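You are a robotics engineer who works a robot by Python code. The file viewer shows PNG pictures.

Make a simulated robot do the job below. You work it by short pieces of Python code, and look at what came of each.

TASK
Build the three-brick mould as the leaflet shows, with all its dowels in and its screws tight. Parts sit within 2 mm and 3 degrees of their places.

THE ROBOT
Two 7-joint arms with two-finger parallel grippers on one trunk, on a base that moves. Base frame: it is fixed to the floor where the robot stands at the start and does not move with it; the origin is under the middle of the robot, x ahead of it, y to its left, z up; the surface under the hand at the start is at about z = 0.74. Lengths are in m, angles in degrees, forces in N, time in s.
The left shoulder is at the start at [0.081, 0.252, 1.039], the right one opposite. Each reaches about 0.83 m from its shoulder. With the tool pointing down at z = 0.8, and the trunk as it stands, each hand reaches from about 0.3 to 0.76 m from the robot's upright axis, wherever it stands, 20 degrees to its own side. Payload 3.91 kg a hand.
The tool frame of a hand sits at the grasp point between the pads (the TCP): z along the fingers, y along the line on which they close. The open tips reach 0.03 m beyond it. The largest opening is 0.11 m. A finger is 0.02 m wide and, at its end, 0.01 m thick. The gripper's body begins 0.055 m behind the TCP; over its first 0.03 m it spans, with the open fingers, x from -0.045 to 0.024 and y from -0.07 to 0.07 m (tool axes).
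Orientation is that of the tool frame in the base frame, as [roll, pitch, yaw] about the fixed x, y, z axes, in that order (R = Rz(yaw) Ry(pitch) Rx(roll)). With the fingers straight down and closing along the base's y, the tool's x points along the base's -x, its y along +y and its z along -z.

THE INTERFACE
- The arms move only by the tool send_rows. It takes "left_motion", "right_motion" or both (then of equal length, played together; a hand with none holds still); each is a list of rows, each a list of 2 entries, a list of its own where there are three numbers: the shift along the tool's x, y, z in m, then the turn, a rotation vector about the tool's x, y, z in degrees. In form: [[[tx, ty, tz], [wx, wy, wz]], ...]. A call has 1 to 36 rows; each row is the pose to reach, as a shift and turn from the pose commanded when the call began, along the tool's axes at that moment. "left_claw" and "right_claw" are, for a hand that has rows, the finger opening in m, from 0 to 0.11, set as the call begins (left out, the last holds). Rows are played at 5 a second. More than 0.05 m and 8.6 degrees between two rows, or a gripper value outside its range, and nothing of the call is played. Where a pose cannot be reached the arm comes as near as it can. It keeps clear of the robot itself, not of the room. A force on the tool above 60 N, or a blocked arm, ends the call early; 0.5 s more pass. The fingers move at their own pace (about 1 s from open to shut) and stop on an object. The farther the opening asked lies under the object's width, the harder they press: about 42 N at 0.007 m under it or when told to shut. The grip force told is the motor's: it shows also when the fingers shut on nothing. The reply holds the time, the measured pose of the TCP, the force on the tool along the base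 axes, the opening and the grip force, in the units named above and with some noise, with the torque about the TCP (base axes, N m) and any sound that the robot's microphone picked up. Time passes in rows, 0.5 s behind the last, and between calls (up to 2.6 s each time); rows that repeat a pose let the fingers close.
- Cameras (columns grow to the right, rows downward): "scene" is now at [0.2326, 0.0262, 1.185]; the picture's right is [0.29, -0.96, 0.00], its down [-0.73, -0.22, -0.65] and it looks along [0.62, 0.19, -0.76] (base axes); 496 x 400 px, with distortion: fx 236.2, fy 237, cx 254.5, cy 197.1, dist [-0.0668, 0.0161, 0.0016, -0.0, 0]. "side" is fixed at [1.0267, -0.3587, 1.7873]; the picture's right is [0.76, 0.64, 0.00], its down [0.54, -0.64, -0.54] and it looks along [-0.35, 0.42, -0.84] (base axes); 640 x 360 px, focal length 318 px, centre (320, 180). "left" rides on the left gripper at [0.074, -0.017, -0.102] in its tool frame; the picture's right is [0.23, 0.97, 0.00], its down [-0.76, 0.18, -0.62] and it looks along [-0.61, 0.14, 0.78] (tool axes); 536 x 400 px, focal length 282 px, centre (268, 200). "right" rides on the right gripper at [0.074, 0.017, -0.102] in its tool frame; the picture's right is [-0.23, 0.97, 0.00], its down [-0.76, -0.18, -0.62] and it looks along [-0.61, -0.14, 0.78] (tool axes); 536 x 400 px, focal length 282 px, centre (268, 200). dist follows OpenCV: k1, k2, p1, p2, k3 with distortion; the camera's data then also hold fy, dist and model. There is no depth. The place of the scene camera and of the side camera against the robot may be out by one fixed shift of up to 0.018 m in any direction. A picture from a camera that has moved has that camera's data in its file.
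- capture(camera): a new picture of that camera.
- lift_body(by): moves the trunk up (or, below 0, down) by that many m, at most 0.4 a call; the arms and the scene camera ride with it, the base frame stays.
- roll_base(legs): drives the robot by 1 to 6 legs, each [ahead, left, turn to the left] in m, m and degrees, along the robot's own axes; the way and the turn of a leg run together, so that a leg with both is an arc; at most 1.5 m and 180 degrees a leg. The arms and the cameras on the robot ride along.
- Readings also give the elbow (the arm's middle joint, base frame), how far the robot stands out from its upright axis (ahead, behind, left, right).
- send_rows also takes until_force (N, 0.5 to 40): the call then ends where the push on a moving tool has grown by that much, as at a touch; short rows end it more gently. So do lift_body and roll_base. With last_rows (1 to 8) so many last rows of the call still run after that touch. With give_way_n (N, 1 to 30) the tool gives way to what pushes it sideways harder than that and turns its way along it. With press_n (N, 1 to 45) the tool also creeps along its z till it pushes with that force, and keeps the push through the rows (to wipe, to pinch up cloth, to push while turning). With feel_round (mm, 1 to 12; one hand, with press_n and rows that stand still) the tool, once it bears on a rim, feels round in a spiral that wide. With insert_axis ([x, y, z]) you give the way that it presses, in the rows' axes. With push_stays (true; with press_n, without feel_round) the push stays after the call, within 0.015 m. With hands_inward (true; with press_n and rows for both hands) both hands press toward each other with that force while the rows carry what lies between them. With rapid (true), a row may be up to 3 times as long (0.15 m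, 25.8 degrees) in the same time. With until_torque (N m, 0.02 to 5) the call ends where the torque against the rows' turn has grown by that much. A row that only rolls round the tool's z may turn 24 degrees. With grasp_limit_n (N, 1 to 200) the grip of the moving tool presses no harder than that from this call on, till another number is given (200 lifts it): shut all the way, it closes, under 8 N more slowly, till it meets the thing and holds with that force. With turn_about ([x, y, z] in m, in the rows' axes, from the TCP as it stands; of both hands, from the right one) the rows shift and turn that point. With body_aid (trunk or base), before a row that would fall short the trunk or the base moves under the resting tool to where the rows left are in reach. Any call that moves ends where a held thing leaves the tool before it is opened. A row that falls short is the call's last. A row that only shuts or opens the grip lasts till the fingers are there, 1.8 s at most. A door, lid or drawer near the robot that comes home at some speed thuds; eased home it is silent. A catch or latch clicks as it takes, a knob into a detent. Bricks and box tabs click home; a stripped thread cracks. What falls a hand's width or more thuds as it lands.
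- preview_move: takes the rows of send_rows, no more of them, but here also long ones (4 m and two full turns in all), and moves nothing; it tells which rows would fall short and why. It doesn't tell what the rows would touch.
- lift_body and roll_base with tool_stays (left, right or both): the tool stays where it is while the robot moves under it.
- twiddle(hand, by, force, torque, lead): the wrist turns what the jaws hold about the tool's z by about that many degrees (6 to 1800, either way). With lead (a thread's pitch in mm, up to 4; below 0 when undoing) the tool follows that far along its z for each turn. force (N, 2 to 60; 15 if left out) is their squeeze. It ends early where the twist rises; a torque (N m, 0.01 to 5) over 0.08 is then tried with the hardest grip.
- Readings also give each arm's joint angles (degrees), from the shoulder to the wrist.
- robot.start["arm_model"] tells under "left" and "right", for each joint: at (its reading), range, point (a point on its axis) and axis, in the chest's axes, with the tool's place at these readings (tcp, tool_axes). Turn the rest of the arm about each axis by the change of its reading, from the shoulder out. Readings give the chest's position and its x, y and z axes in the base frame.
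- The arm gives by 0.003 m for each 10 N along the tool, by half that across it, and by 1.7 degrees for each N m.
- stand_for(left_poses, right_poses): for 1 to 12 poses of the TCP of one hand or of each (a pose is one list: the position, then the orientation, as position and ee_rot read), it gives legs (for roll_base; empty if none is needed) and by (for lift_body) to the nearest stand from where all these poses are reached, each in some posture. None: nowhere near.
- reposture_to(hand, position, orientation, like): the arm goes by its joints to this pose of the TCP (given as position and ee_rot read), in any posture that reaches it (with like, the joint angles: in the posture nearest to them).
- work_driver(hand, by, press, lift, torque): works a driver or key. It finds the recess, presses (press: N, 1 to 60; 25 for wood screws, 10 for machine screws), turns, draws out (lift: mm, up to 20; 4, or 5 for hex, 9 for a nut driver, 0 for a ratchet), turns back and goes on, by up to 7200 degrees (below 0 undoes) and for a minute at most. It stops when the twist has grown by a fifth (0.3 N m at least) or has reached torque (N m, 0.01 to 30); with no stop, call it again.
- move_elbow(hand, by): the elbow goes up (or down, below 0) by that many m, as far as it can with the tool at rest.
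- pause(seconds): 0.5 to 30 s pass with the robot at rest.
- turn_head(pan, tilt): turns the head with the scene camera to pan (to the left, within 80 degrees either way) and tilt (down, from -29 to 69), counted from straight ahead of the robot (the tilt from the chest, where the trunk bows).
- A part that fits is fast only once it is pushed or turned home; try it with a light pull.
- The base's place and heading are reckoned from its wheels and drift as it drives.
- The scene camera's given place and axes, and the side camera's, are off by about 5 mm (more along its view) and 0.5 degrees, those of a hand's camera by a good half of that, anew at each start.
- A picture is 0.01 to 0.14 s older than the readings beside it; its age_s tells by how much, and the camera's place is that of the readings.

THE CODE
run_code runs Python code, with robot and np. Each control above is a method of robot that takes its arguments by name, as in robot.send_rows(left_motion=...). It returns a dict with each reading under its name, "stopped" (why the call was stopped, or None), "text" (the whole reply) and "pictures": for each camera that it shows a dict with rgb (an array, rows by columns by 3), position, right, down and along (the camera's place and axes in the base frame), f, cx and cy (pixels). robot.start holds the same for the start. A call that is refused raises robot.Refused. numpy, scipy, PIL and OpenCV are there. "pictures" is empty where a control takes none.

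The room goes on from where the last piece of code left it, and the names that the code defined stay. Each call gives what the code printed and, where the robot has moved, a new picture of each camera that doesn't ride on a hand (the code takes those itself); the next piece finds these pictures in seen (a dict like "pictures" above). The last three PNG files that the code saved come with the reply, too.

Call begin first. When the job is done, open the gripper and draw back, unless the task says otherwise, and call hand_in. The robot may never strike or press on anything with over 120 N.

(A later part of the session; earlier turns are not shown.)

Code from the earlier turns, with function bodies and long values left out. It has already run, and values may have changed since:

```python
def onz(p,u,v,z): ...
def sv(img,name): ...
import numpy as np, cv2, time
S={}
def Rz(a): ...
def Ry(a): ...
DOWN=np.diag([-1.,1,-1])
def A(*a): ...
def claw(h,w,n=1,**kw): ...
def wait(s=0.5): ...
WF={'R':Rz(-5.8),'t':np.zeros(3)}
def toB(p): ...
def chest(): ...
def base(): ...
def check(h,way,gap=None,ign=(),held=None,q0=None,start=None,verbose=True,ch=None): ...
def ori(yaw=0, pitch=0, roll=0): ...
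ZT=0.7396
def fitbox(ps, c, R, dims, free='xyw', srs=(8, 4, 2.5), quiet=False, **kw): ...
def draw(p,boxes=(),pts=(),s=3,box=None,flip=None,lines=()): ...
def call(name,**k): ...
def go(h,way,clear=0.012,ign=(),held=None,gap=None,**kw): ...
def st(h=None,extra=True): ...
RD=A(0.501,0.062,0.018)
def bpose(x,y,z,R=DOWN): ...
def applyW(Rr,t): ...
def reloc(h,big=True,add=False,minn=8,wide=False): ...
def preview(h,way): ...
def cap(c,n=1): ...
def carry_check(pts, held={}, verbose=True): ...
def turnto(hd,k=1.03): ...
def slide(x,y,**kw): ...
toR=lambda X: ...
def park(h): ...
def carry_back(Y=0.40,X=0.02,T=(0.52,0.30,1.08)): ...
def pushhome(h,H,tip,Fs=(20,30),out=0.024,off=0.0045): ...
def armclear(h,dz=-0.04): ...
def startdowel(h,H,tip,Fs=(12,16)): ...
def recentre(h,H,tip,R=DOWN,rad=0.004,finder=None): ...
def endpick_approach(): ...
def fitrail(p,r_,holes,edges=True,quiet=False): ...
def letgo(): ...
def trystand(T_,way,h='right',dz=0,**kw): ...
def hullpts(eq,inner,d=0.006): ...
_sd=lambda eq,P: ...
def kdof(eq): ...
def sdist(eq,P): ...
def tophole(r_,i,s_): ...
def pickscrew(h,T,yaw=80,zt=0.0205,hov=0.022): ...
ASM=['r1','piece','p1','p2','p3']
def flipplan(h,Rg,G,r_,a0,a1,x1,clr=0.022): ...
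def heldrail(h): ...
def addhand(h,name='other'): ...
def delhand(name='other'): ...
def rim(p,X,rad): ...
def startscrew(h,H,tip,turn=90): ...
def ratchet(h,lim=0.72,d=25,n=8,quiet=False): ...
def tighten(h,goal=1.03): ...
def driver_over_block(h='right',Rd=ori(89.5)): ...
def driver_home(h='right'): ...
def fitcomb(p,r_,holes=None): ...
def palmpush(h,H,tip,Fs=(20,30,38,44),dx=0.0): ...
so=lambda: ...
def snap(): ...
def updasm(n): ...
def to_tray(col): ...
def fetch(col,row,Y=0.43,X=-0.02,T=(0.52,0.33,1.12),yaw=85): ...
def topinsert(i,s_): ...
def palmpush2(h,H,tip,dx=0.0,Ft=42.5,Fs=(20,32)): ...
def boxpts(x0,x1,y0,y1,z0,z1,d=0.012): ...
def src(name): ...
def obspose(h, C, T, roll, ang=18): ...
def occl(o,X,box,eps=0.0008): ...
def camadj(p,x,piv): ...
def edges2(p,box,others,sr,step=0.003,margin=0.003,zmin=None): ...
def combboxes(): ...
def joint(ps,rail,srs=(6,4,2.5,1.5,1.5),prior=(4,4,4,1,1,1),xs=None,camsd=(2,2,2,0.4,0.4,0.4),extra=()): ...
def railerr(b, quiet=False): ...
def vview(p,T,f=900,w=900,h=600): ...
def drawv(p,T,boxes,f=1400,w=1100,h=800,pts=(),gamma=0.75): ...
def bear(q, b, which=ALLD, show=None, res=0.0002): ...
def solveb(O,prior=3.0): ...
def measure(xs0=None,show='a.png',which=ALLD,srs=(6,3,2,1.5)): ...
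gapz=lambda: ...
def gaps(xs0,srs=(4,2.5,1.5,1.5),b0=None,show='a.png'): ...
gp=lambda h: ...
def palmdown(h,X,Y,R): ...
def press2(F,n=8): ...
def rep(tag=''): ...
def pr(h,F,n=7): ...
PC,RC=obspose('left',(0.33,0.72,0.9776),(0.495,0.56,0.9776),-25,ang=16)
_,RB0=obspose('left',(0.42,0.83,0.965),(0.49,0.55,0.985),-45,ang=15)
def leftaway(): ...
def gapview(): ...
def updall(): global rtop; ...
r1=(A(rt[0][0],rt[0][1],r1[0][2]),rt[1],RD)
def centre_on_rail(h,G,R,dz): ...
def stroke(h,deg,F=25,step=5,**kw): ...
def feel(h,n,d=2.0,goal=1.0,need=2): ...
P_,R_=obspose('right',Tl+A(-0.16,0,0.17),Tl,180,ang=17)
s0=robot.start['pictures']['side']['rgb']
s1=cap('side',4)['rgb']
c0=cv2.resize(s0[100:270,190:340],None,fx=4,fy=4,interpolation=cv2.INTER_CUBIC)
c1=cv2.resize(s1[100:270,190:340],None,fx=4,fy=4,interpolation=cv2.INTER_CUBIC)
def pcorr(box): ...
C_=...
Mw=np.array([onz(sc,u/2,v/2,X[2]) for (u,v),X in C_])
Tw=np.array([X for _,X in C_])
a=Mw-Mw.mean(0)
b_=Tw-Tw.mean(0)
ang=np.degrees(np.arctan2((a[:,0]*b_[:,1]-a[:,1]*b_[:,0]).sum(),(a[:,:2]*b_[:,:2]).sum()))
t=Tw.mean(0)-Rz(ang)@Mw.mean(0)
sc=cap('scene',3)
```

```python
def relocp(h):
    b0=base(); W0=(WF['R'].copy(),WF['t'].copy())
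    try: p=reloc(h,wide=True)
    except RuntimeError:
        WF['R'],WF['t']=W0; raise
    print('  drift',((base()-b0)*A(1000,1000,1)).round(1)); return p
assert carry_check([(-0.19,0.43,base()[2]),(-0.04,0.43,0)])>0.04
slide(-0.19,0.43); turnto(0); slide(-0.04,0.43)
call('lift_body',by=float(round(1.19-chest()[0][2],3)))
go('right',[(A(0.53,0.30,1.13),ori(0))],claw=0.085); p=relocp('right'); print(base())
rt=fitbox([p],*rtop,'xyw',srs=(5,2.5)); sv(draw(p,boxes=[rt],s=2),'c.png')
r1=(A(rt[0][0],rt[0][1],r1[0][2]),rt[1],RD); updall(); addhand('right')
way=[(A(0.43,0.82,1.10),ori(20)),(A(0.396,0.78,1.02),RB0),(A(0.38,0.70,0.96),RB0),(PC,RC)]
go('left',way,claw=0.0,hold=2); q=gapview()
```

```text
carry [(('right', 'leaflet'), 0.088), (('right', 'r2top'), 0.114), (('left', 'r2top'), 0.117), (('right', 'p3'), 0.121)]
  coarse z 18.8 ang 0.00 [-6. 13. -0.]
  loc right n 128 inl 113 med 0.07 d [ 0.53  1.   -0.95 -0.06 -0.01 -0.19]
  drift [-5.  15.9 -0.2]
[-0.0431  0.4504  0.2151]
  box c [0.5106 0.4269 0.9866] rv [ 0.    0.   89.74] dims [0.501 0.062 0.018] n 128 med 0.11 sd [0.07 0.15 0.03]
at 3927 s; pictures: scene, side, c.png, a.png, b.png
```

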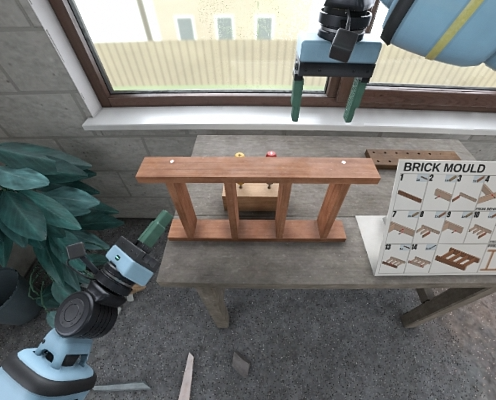

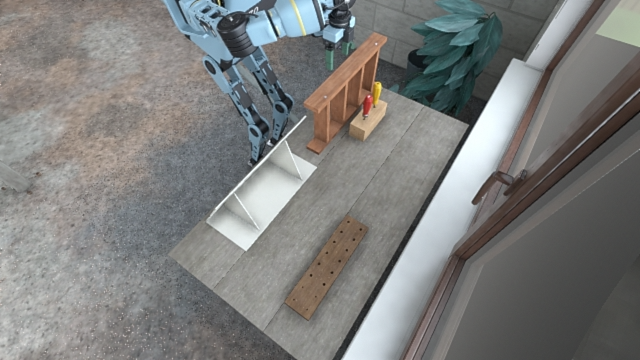

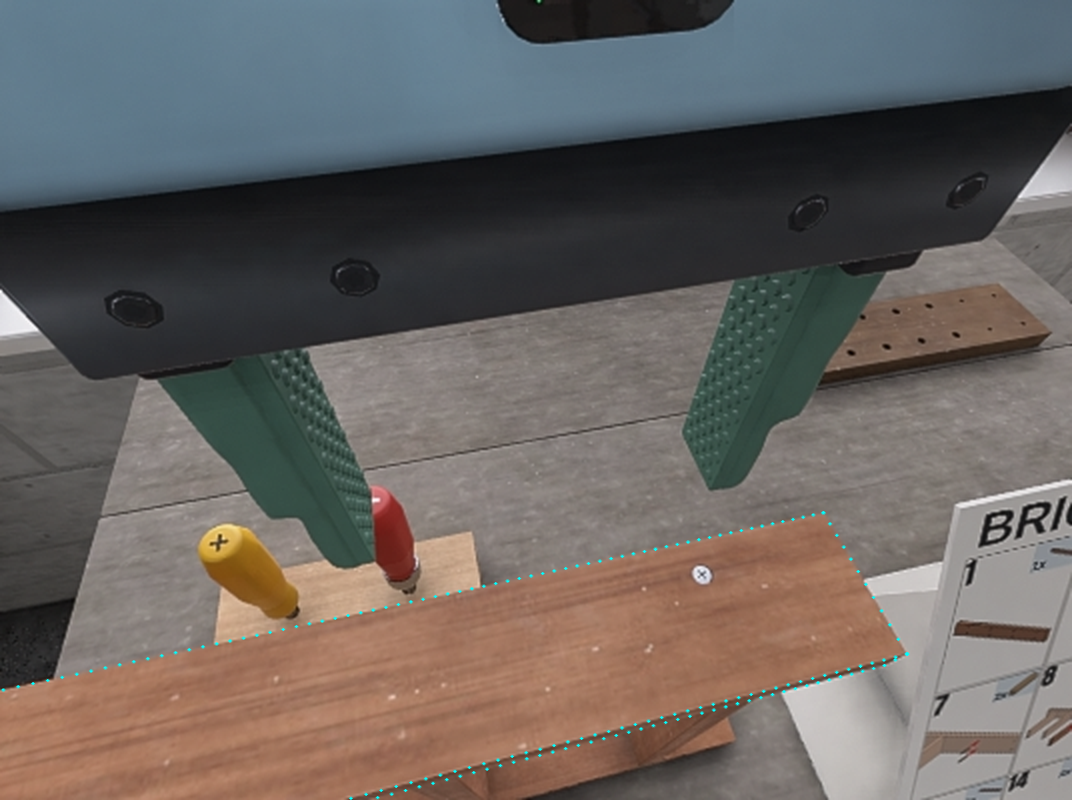

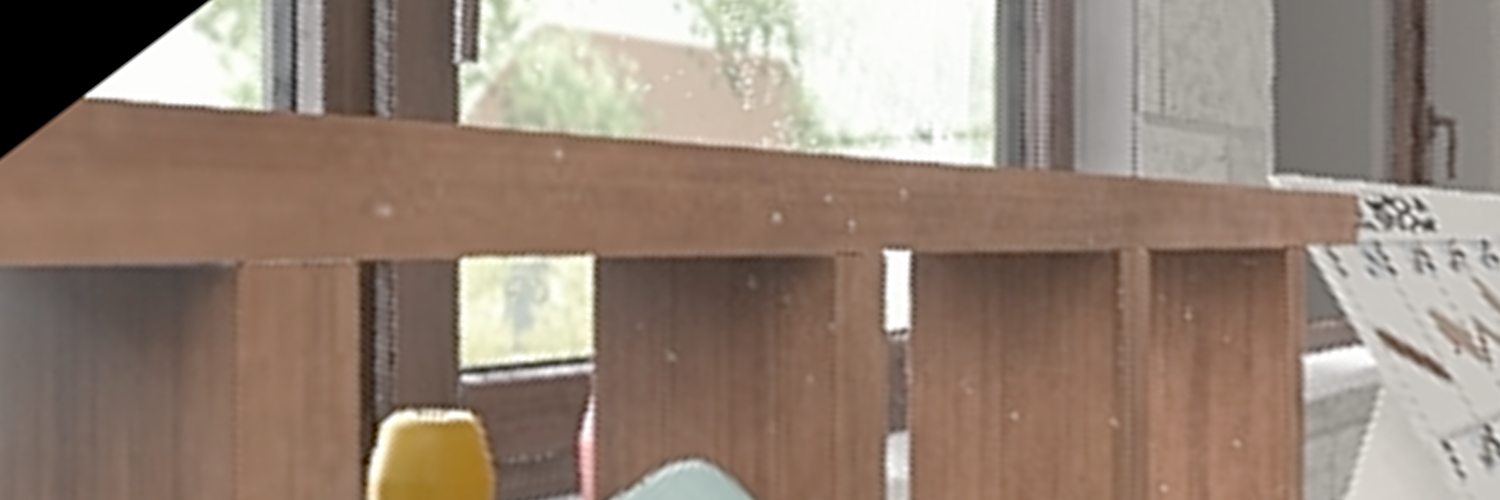

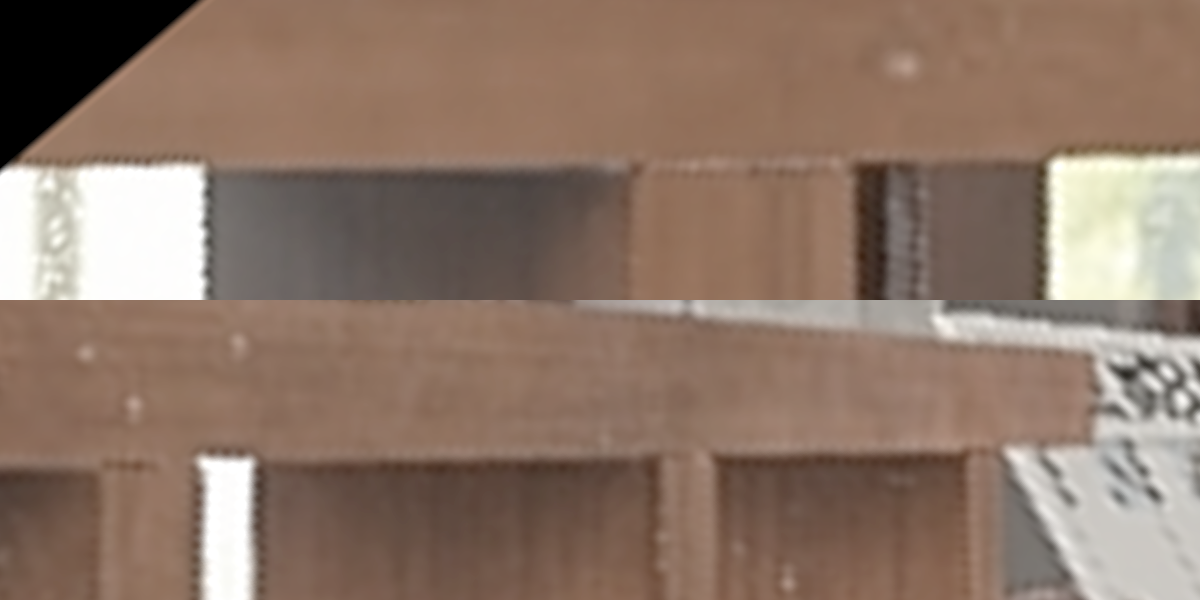

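```python
delhand(); addhand('right')
go('left',[(A(0.38,0.70,0.96),RB0),(A(0.396,0.78,1.02),RB0),(A(0.43,0.82,1.10),ori(20)),bpose(0.42,0.36,1.14)],claw=0.05); delhand()
IG=('r1','piece','p1','p2','p3','r2top')
RF=lambda a:Ry(-a)@DOWN
print(RF(90).round(2))
for h_,s_ in(('left',1),('right',-1)):
    Y_=0.43+s_*0.1846
    way=[(A(0.36,Y_,1.10),RF(0)),(A(0.33,Y_,0.97),RF(45)),(A(0.36,Y_,0.868),RF(90)),(A(0.442,Y_,0.868),RF(90)),(A(0.442,Y_,0.92),RF(90)),(A(0.42,Y_,1.0),RF(45)),(A(0.40,Y_,1.10),RF(0))]
    for k in(4,7): trystand((-0.16,0.43,0),way[:k],h=h_,dz=-0.04,gap=0.05,ign=IG)
    Y_=0.31+s_*0.1846
    for bx in(0.15,0.17):
        trystand((bx,0.28,0),[(A(0.71,Y_,1.10),DOWN),(A(0.818,Y_,1.0),DOWN),(A(0.818,Y_,0.7786),DOWN)],h=h_,dz=-0.04,gap=0.05,ign=IG+('table',))
print(chest())
```

```text
[[-0.  0.  1.]
 [ 0.  1.  0.]
 [-1.  0. -0.]]
  check left ikfail 0 q [  83.   39. -101.  100.  -38.  -71.  114.] [('table/cam', 0.03), ('table/arm', 0.066), ('table/body', 0.102), ('block/fing', 0.114)]
  check left ikfail 0 q [ 123.   30.  -82.   79.   97. -105.   50.] [('table/cam', 0.03), ('table/arm', 0.066), ('table/body', 0.102), ('block/fing', 0.114)]
  check left ikfail 0 q [ 95.   6. -83.  19.  80. -76.  13.] [('drivers/arm', 0.017), ('block/cam', 0.058), ('drivers/cam', 0.082), ('block/arm', 0.094)]
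  check left ikfail 0 q [ 94.  16. -85.  40.  78. -77.  25.] [('drivers/arm', 0.032), ('block/cam', 0.058), ('drivers/cam', 0.082), ('block/arm', 0.094)]
  check right ikfail 0 q [  87.   37. -106.  100.  -36.  -74.  117.] [('table/cam', 0.03), ('leaflet/body', 0.045), ('table/arm', 0.066), ('leaflet/fing', 0.076)]
  check right ikfail 0 q [ 126.   30.  -87.   78.  100. -103.   50.] [('table/cam', 0.03), ('leaflet/body', 0.045), ('table/arm', 0.066), ('leaflet/arm', 0.071)]
  check right ikfail 2 q [ 96.  -1. -90.  16.  85. -75.  18.] [('leaflet/arm', -0.032), ('tray/body', 0.053), ('tray/arm', 0.073), ('tray/fing', 0.084)]
  check right ikfail 0 q [ 96.   7. -90.  34.  82. -76.  28.] [('leaflet/arm', -0.033), ('tray/body', 0.053), ('tray/arm', 0.073), ('tray/fing', 0.084)]
(array([-0.0101,  0.4479,  1.1898]), array([[ 0.9276, -0.0039,  0.3736],
       [ 0.0036,  1.    ,  0.0015],
       [-0.3736,  0.    ,  0.9276]]))
at 3936 s; pictures: scene, side
```

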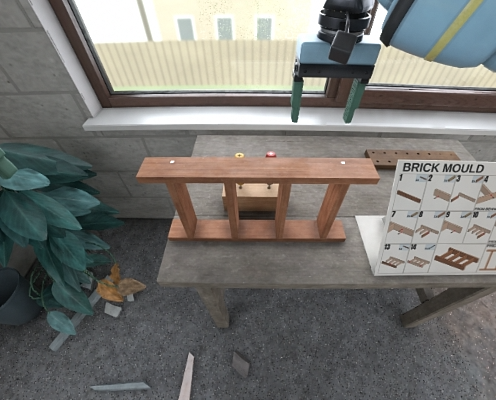

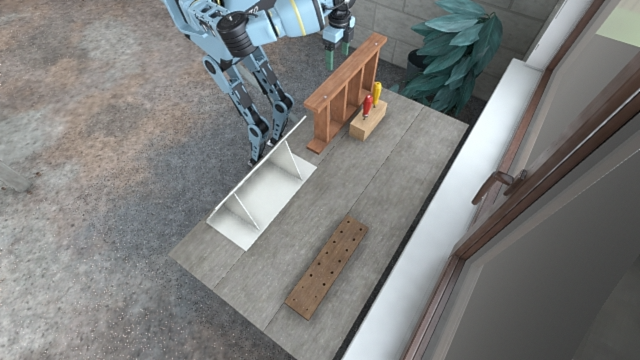

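```python
go('right',[bpose(0.42,-0.25,1.14)],claw=0.11); claw('left',0.11,2)
slide(-0.16,0.40)
P_,R_=obspose('right',(0.24,0.40,0.90),(0.48,0.427,0.86),180,ang=20)
way=[(A(0.28,0.20,1.05),ori(0)),(A(0.30,0.30,0.98),Ry(-45)@DOWN),(P_,R_)]
print(P_,check('right',way,gap=0.11)); print(preview('right',way))
go('right',way,clear=0.04,hold=2)
p=cap('right',5); b,qs,xs=joint([p],(rtop[0],rtop[1],RD),srs=(10,6,3,2,1.5),prior=(2,2,2,0.5,0.5,0.5),camsd=(8,8,3,0.5,0.5,0.8))
sv(draw(qs[0],boxes=[],s=3),'a.png'); sv(draw(qs[0],boxes=[b]+combboxes(),s=3),'b.png')
```

```text
check right ikfail 0 q [  99.   17. -108.  108.    7.  -75.  104.] [('p2/fing', 0.069), ('r2top/fing', 0.073), ('p3/fing', 0.085), ('p1/fing', 0.096)]
[0.366  0.4102 0.9141] (np.float64(0.06871014882433696), 0, array([  98.5999,   17.4726, -107.5178,  108.1755,    7.047 ,  -74.5228,  103.8086]))
every row is in reach
  joint: n [(0, 0, 90), (0, 1, 85), (0, 2, 133), (0, 3, 199), (0, 4, 189), (0, 5, 126)] med 0.16 
   dy [-0.19  0.3  -0.03 -0.08 -0.26  0.08 -1.47  0.46  0.2  -0.09  0.01  0.25] 
   sd [1.92 2.04 0.59 0.16 0.27 0.47]
at 3945 s; pictures: scene, side, a.png, b.png
```

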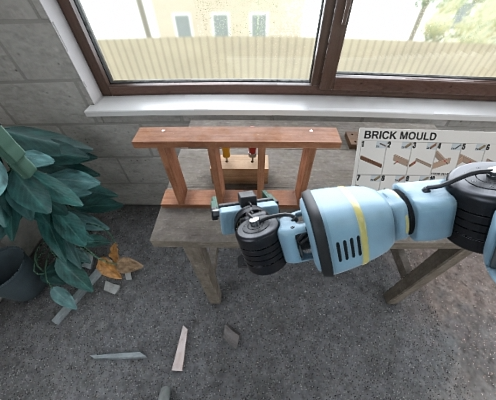

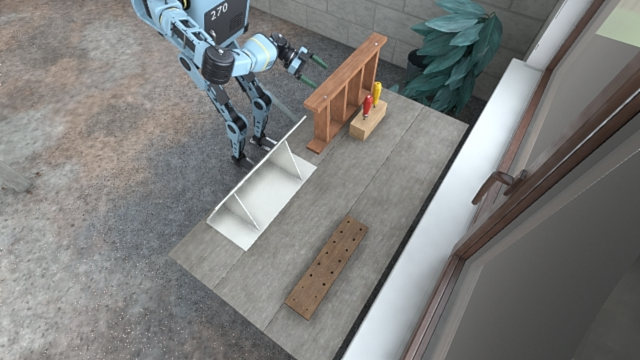

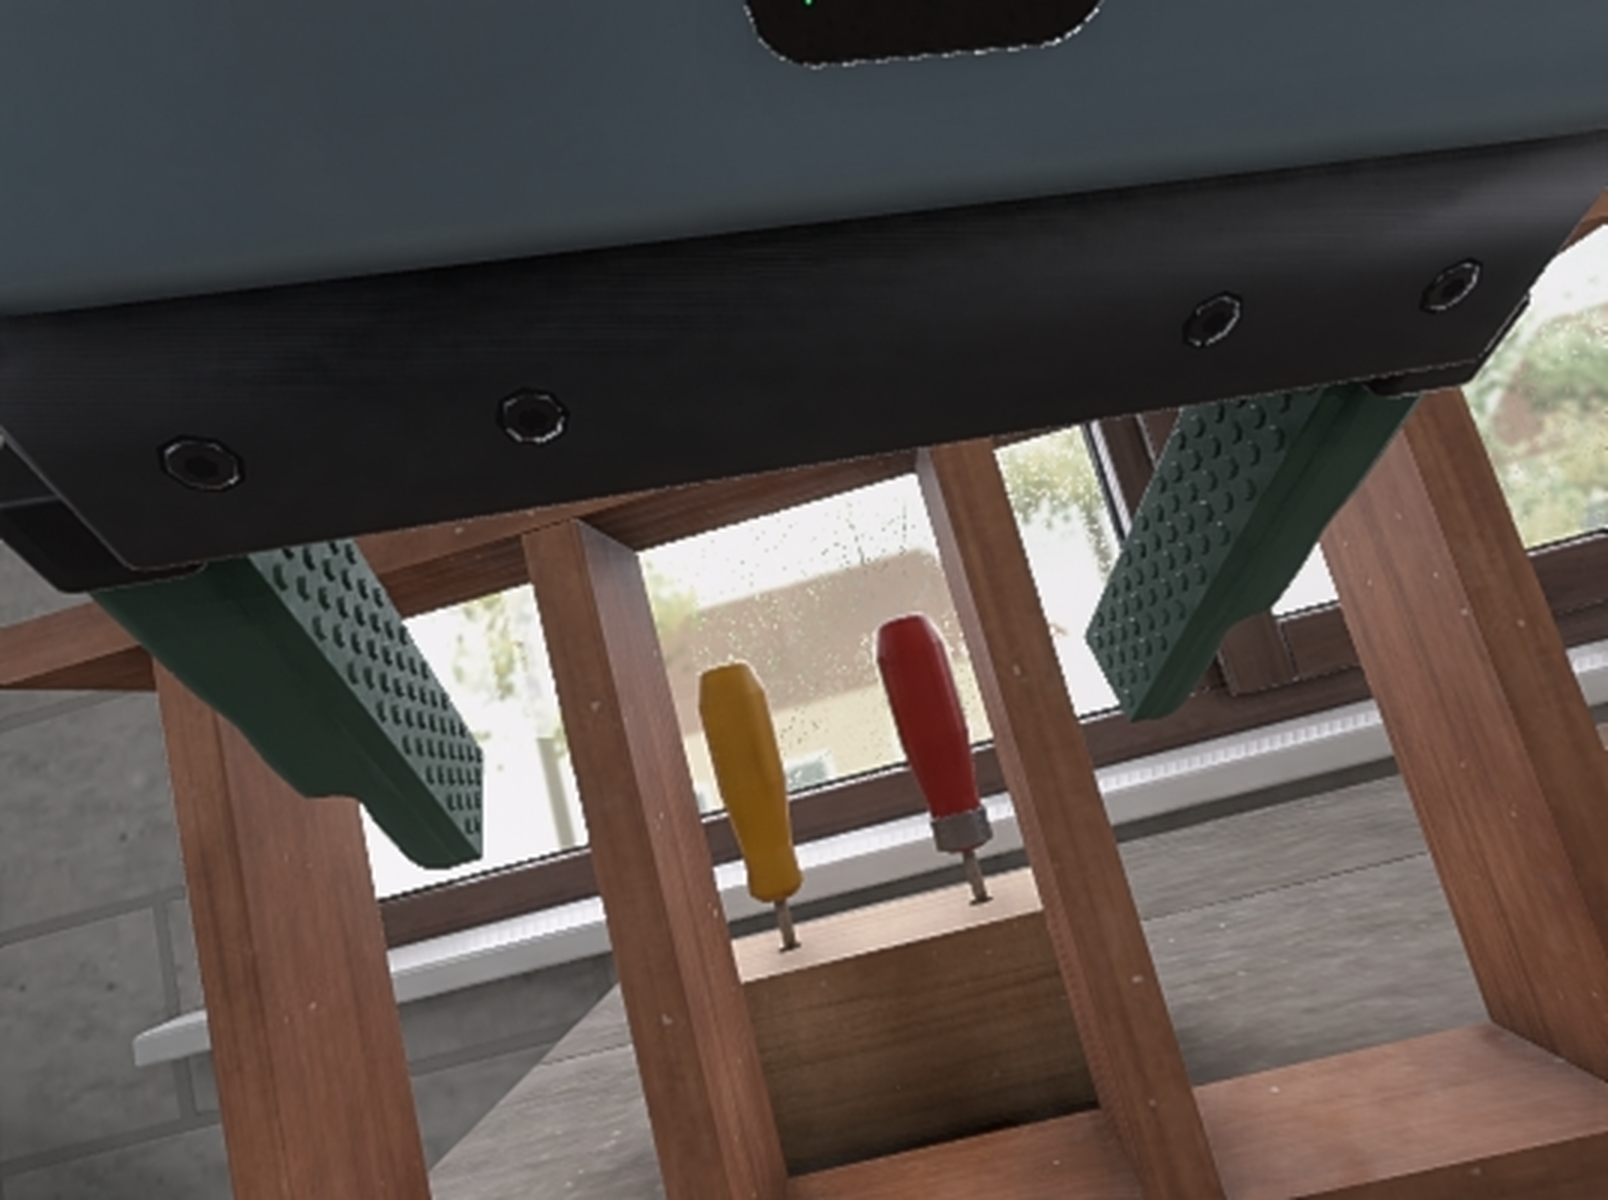

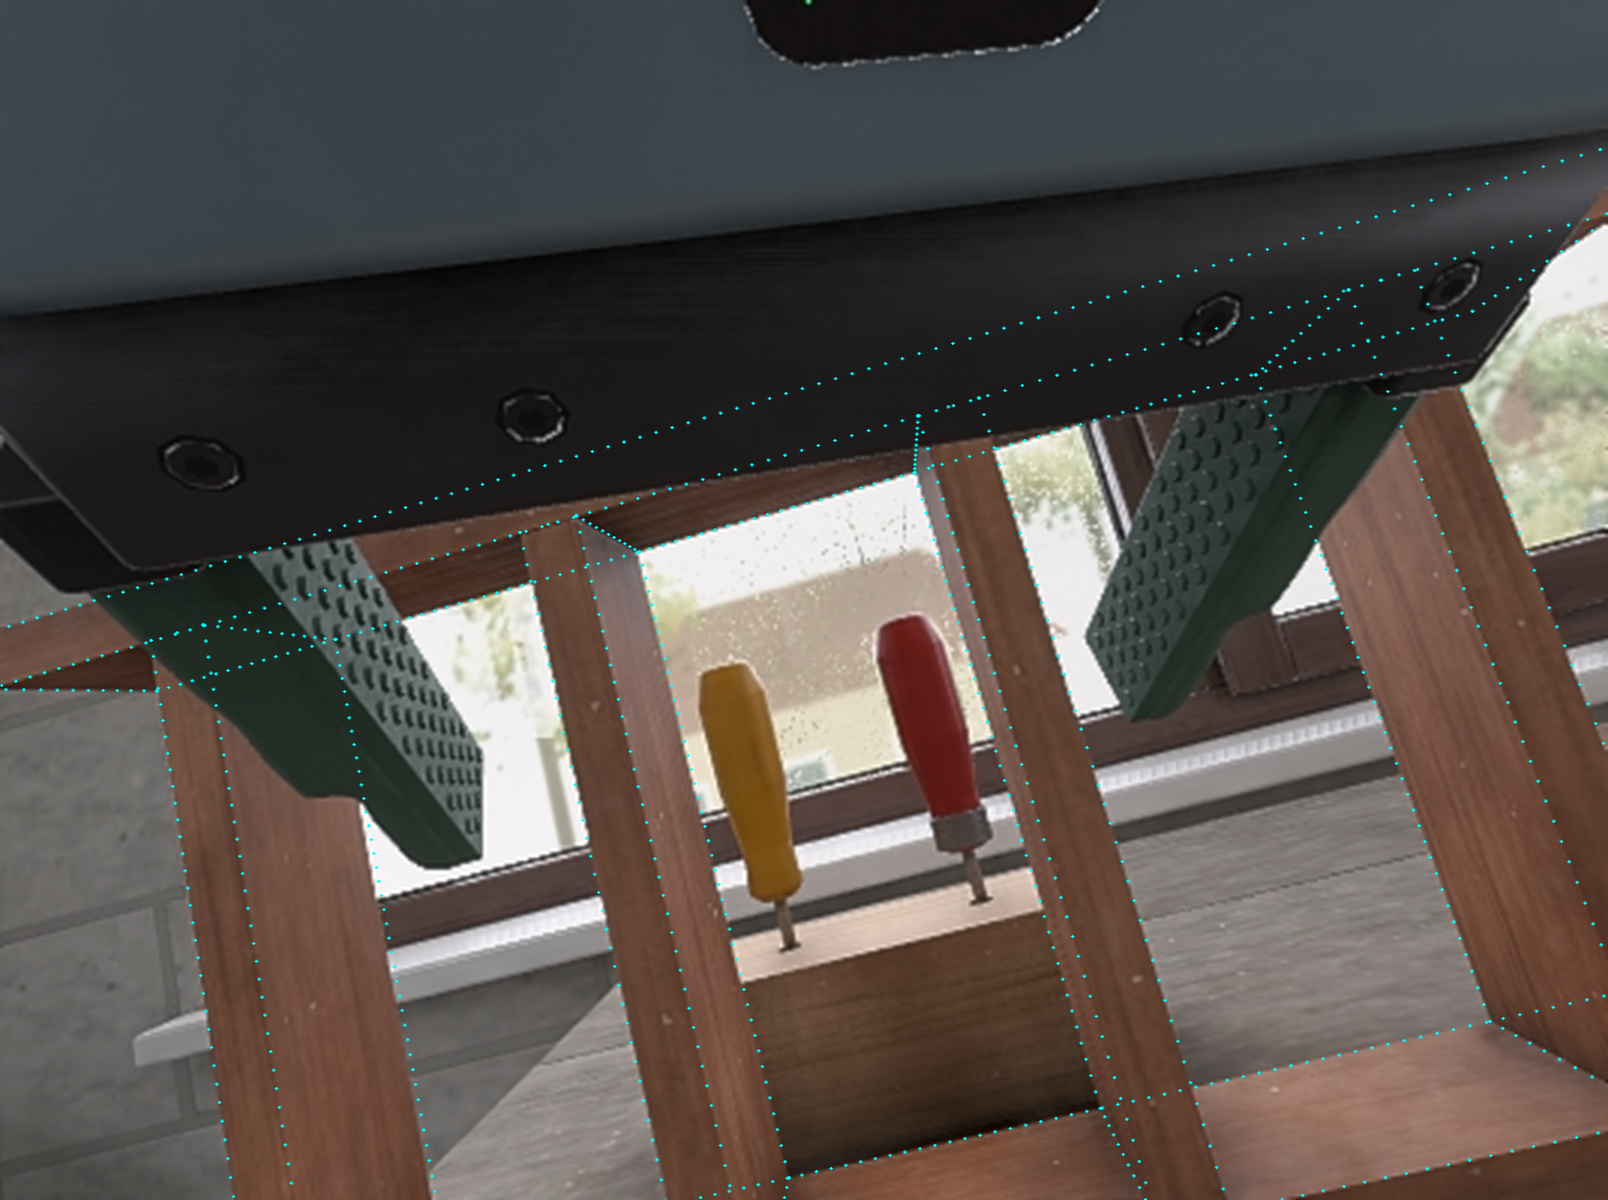

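```python
go('right',[(A(0.30,0.30,0.98),Ry(-45)@DOWN),(A(0.28,0.20,1.05),ori(0)),bpose(0.40,-0.30,1.12)],clear=0.04)
wait(2); st(extra=False); print(S['text'].splitlines()[-1])
sc=cap('scene',5); sv(drawv(sc,A(0.51,0.427,0.87),[],f=1300,w=1300,h=750,gamma=0.9),'a.png')
```

```text
left p [0.2568 0.7605 1.1391] z [ 0.005  0.    -1.   ] y [-0.007  1.     0.   ] F [ 0.3 -0.  -0. ] T [ 0.   -0.01 -0.02] gap 0.1099 gf 0.1
right p [0.2369 0.0943 1.1181] z [ 0.002  0.002 -1.   ] y [-0.     1.     0.002] F [ 0.1 -0.2  0.2] T [ 0.03 -0.02  0.  ] gap 0.1101 gf 0.0
stops so far: 4, the hardest at 114 N
at 3951 s; pictures: scene, side, a.png
```

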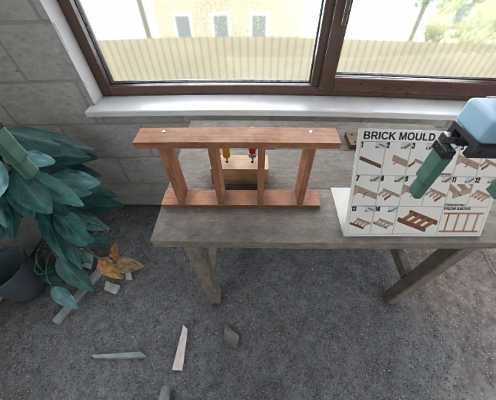

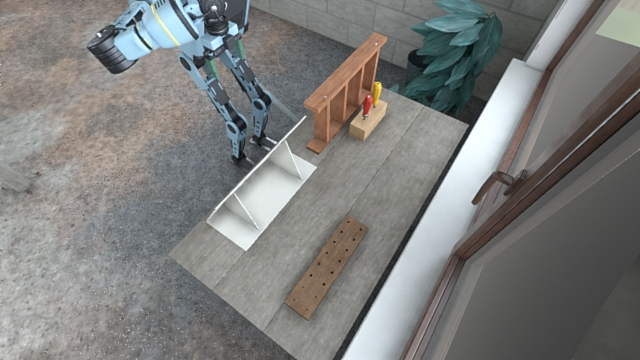

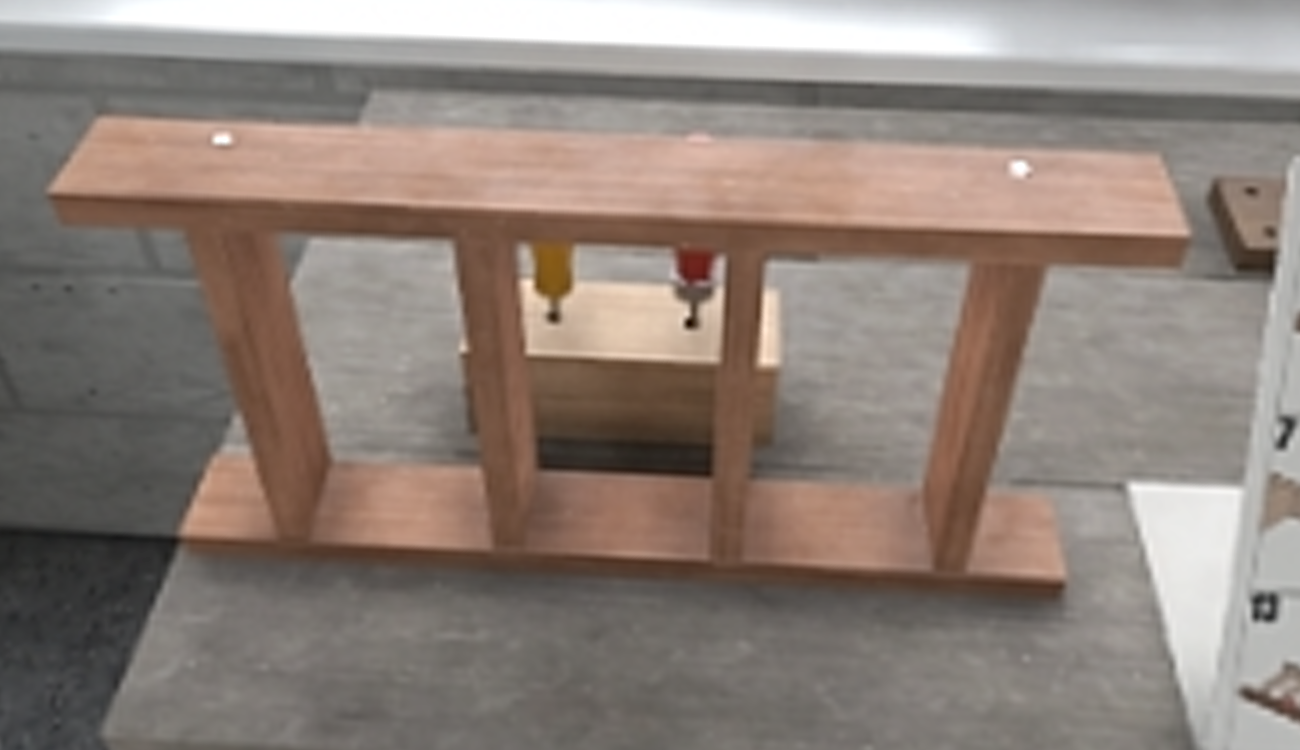

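Request:
hand_in()

```text
Handed in.
```

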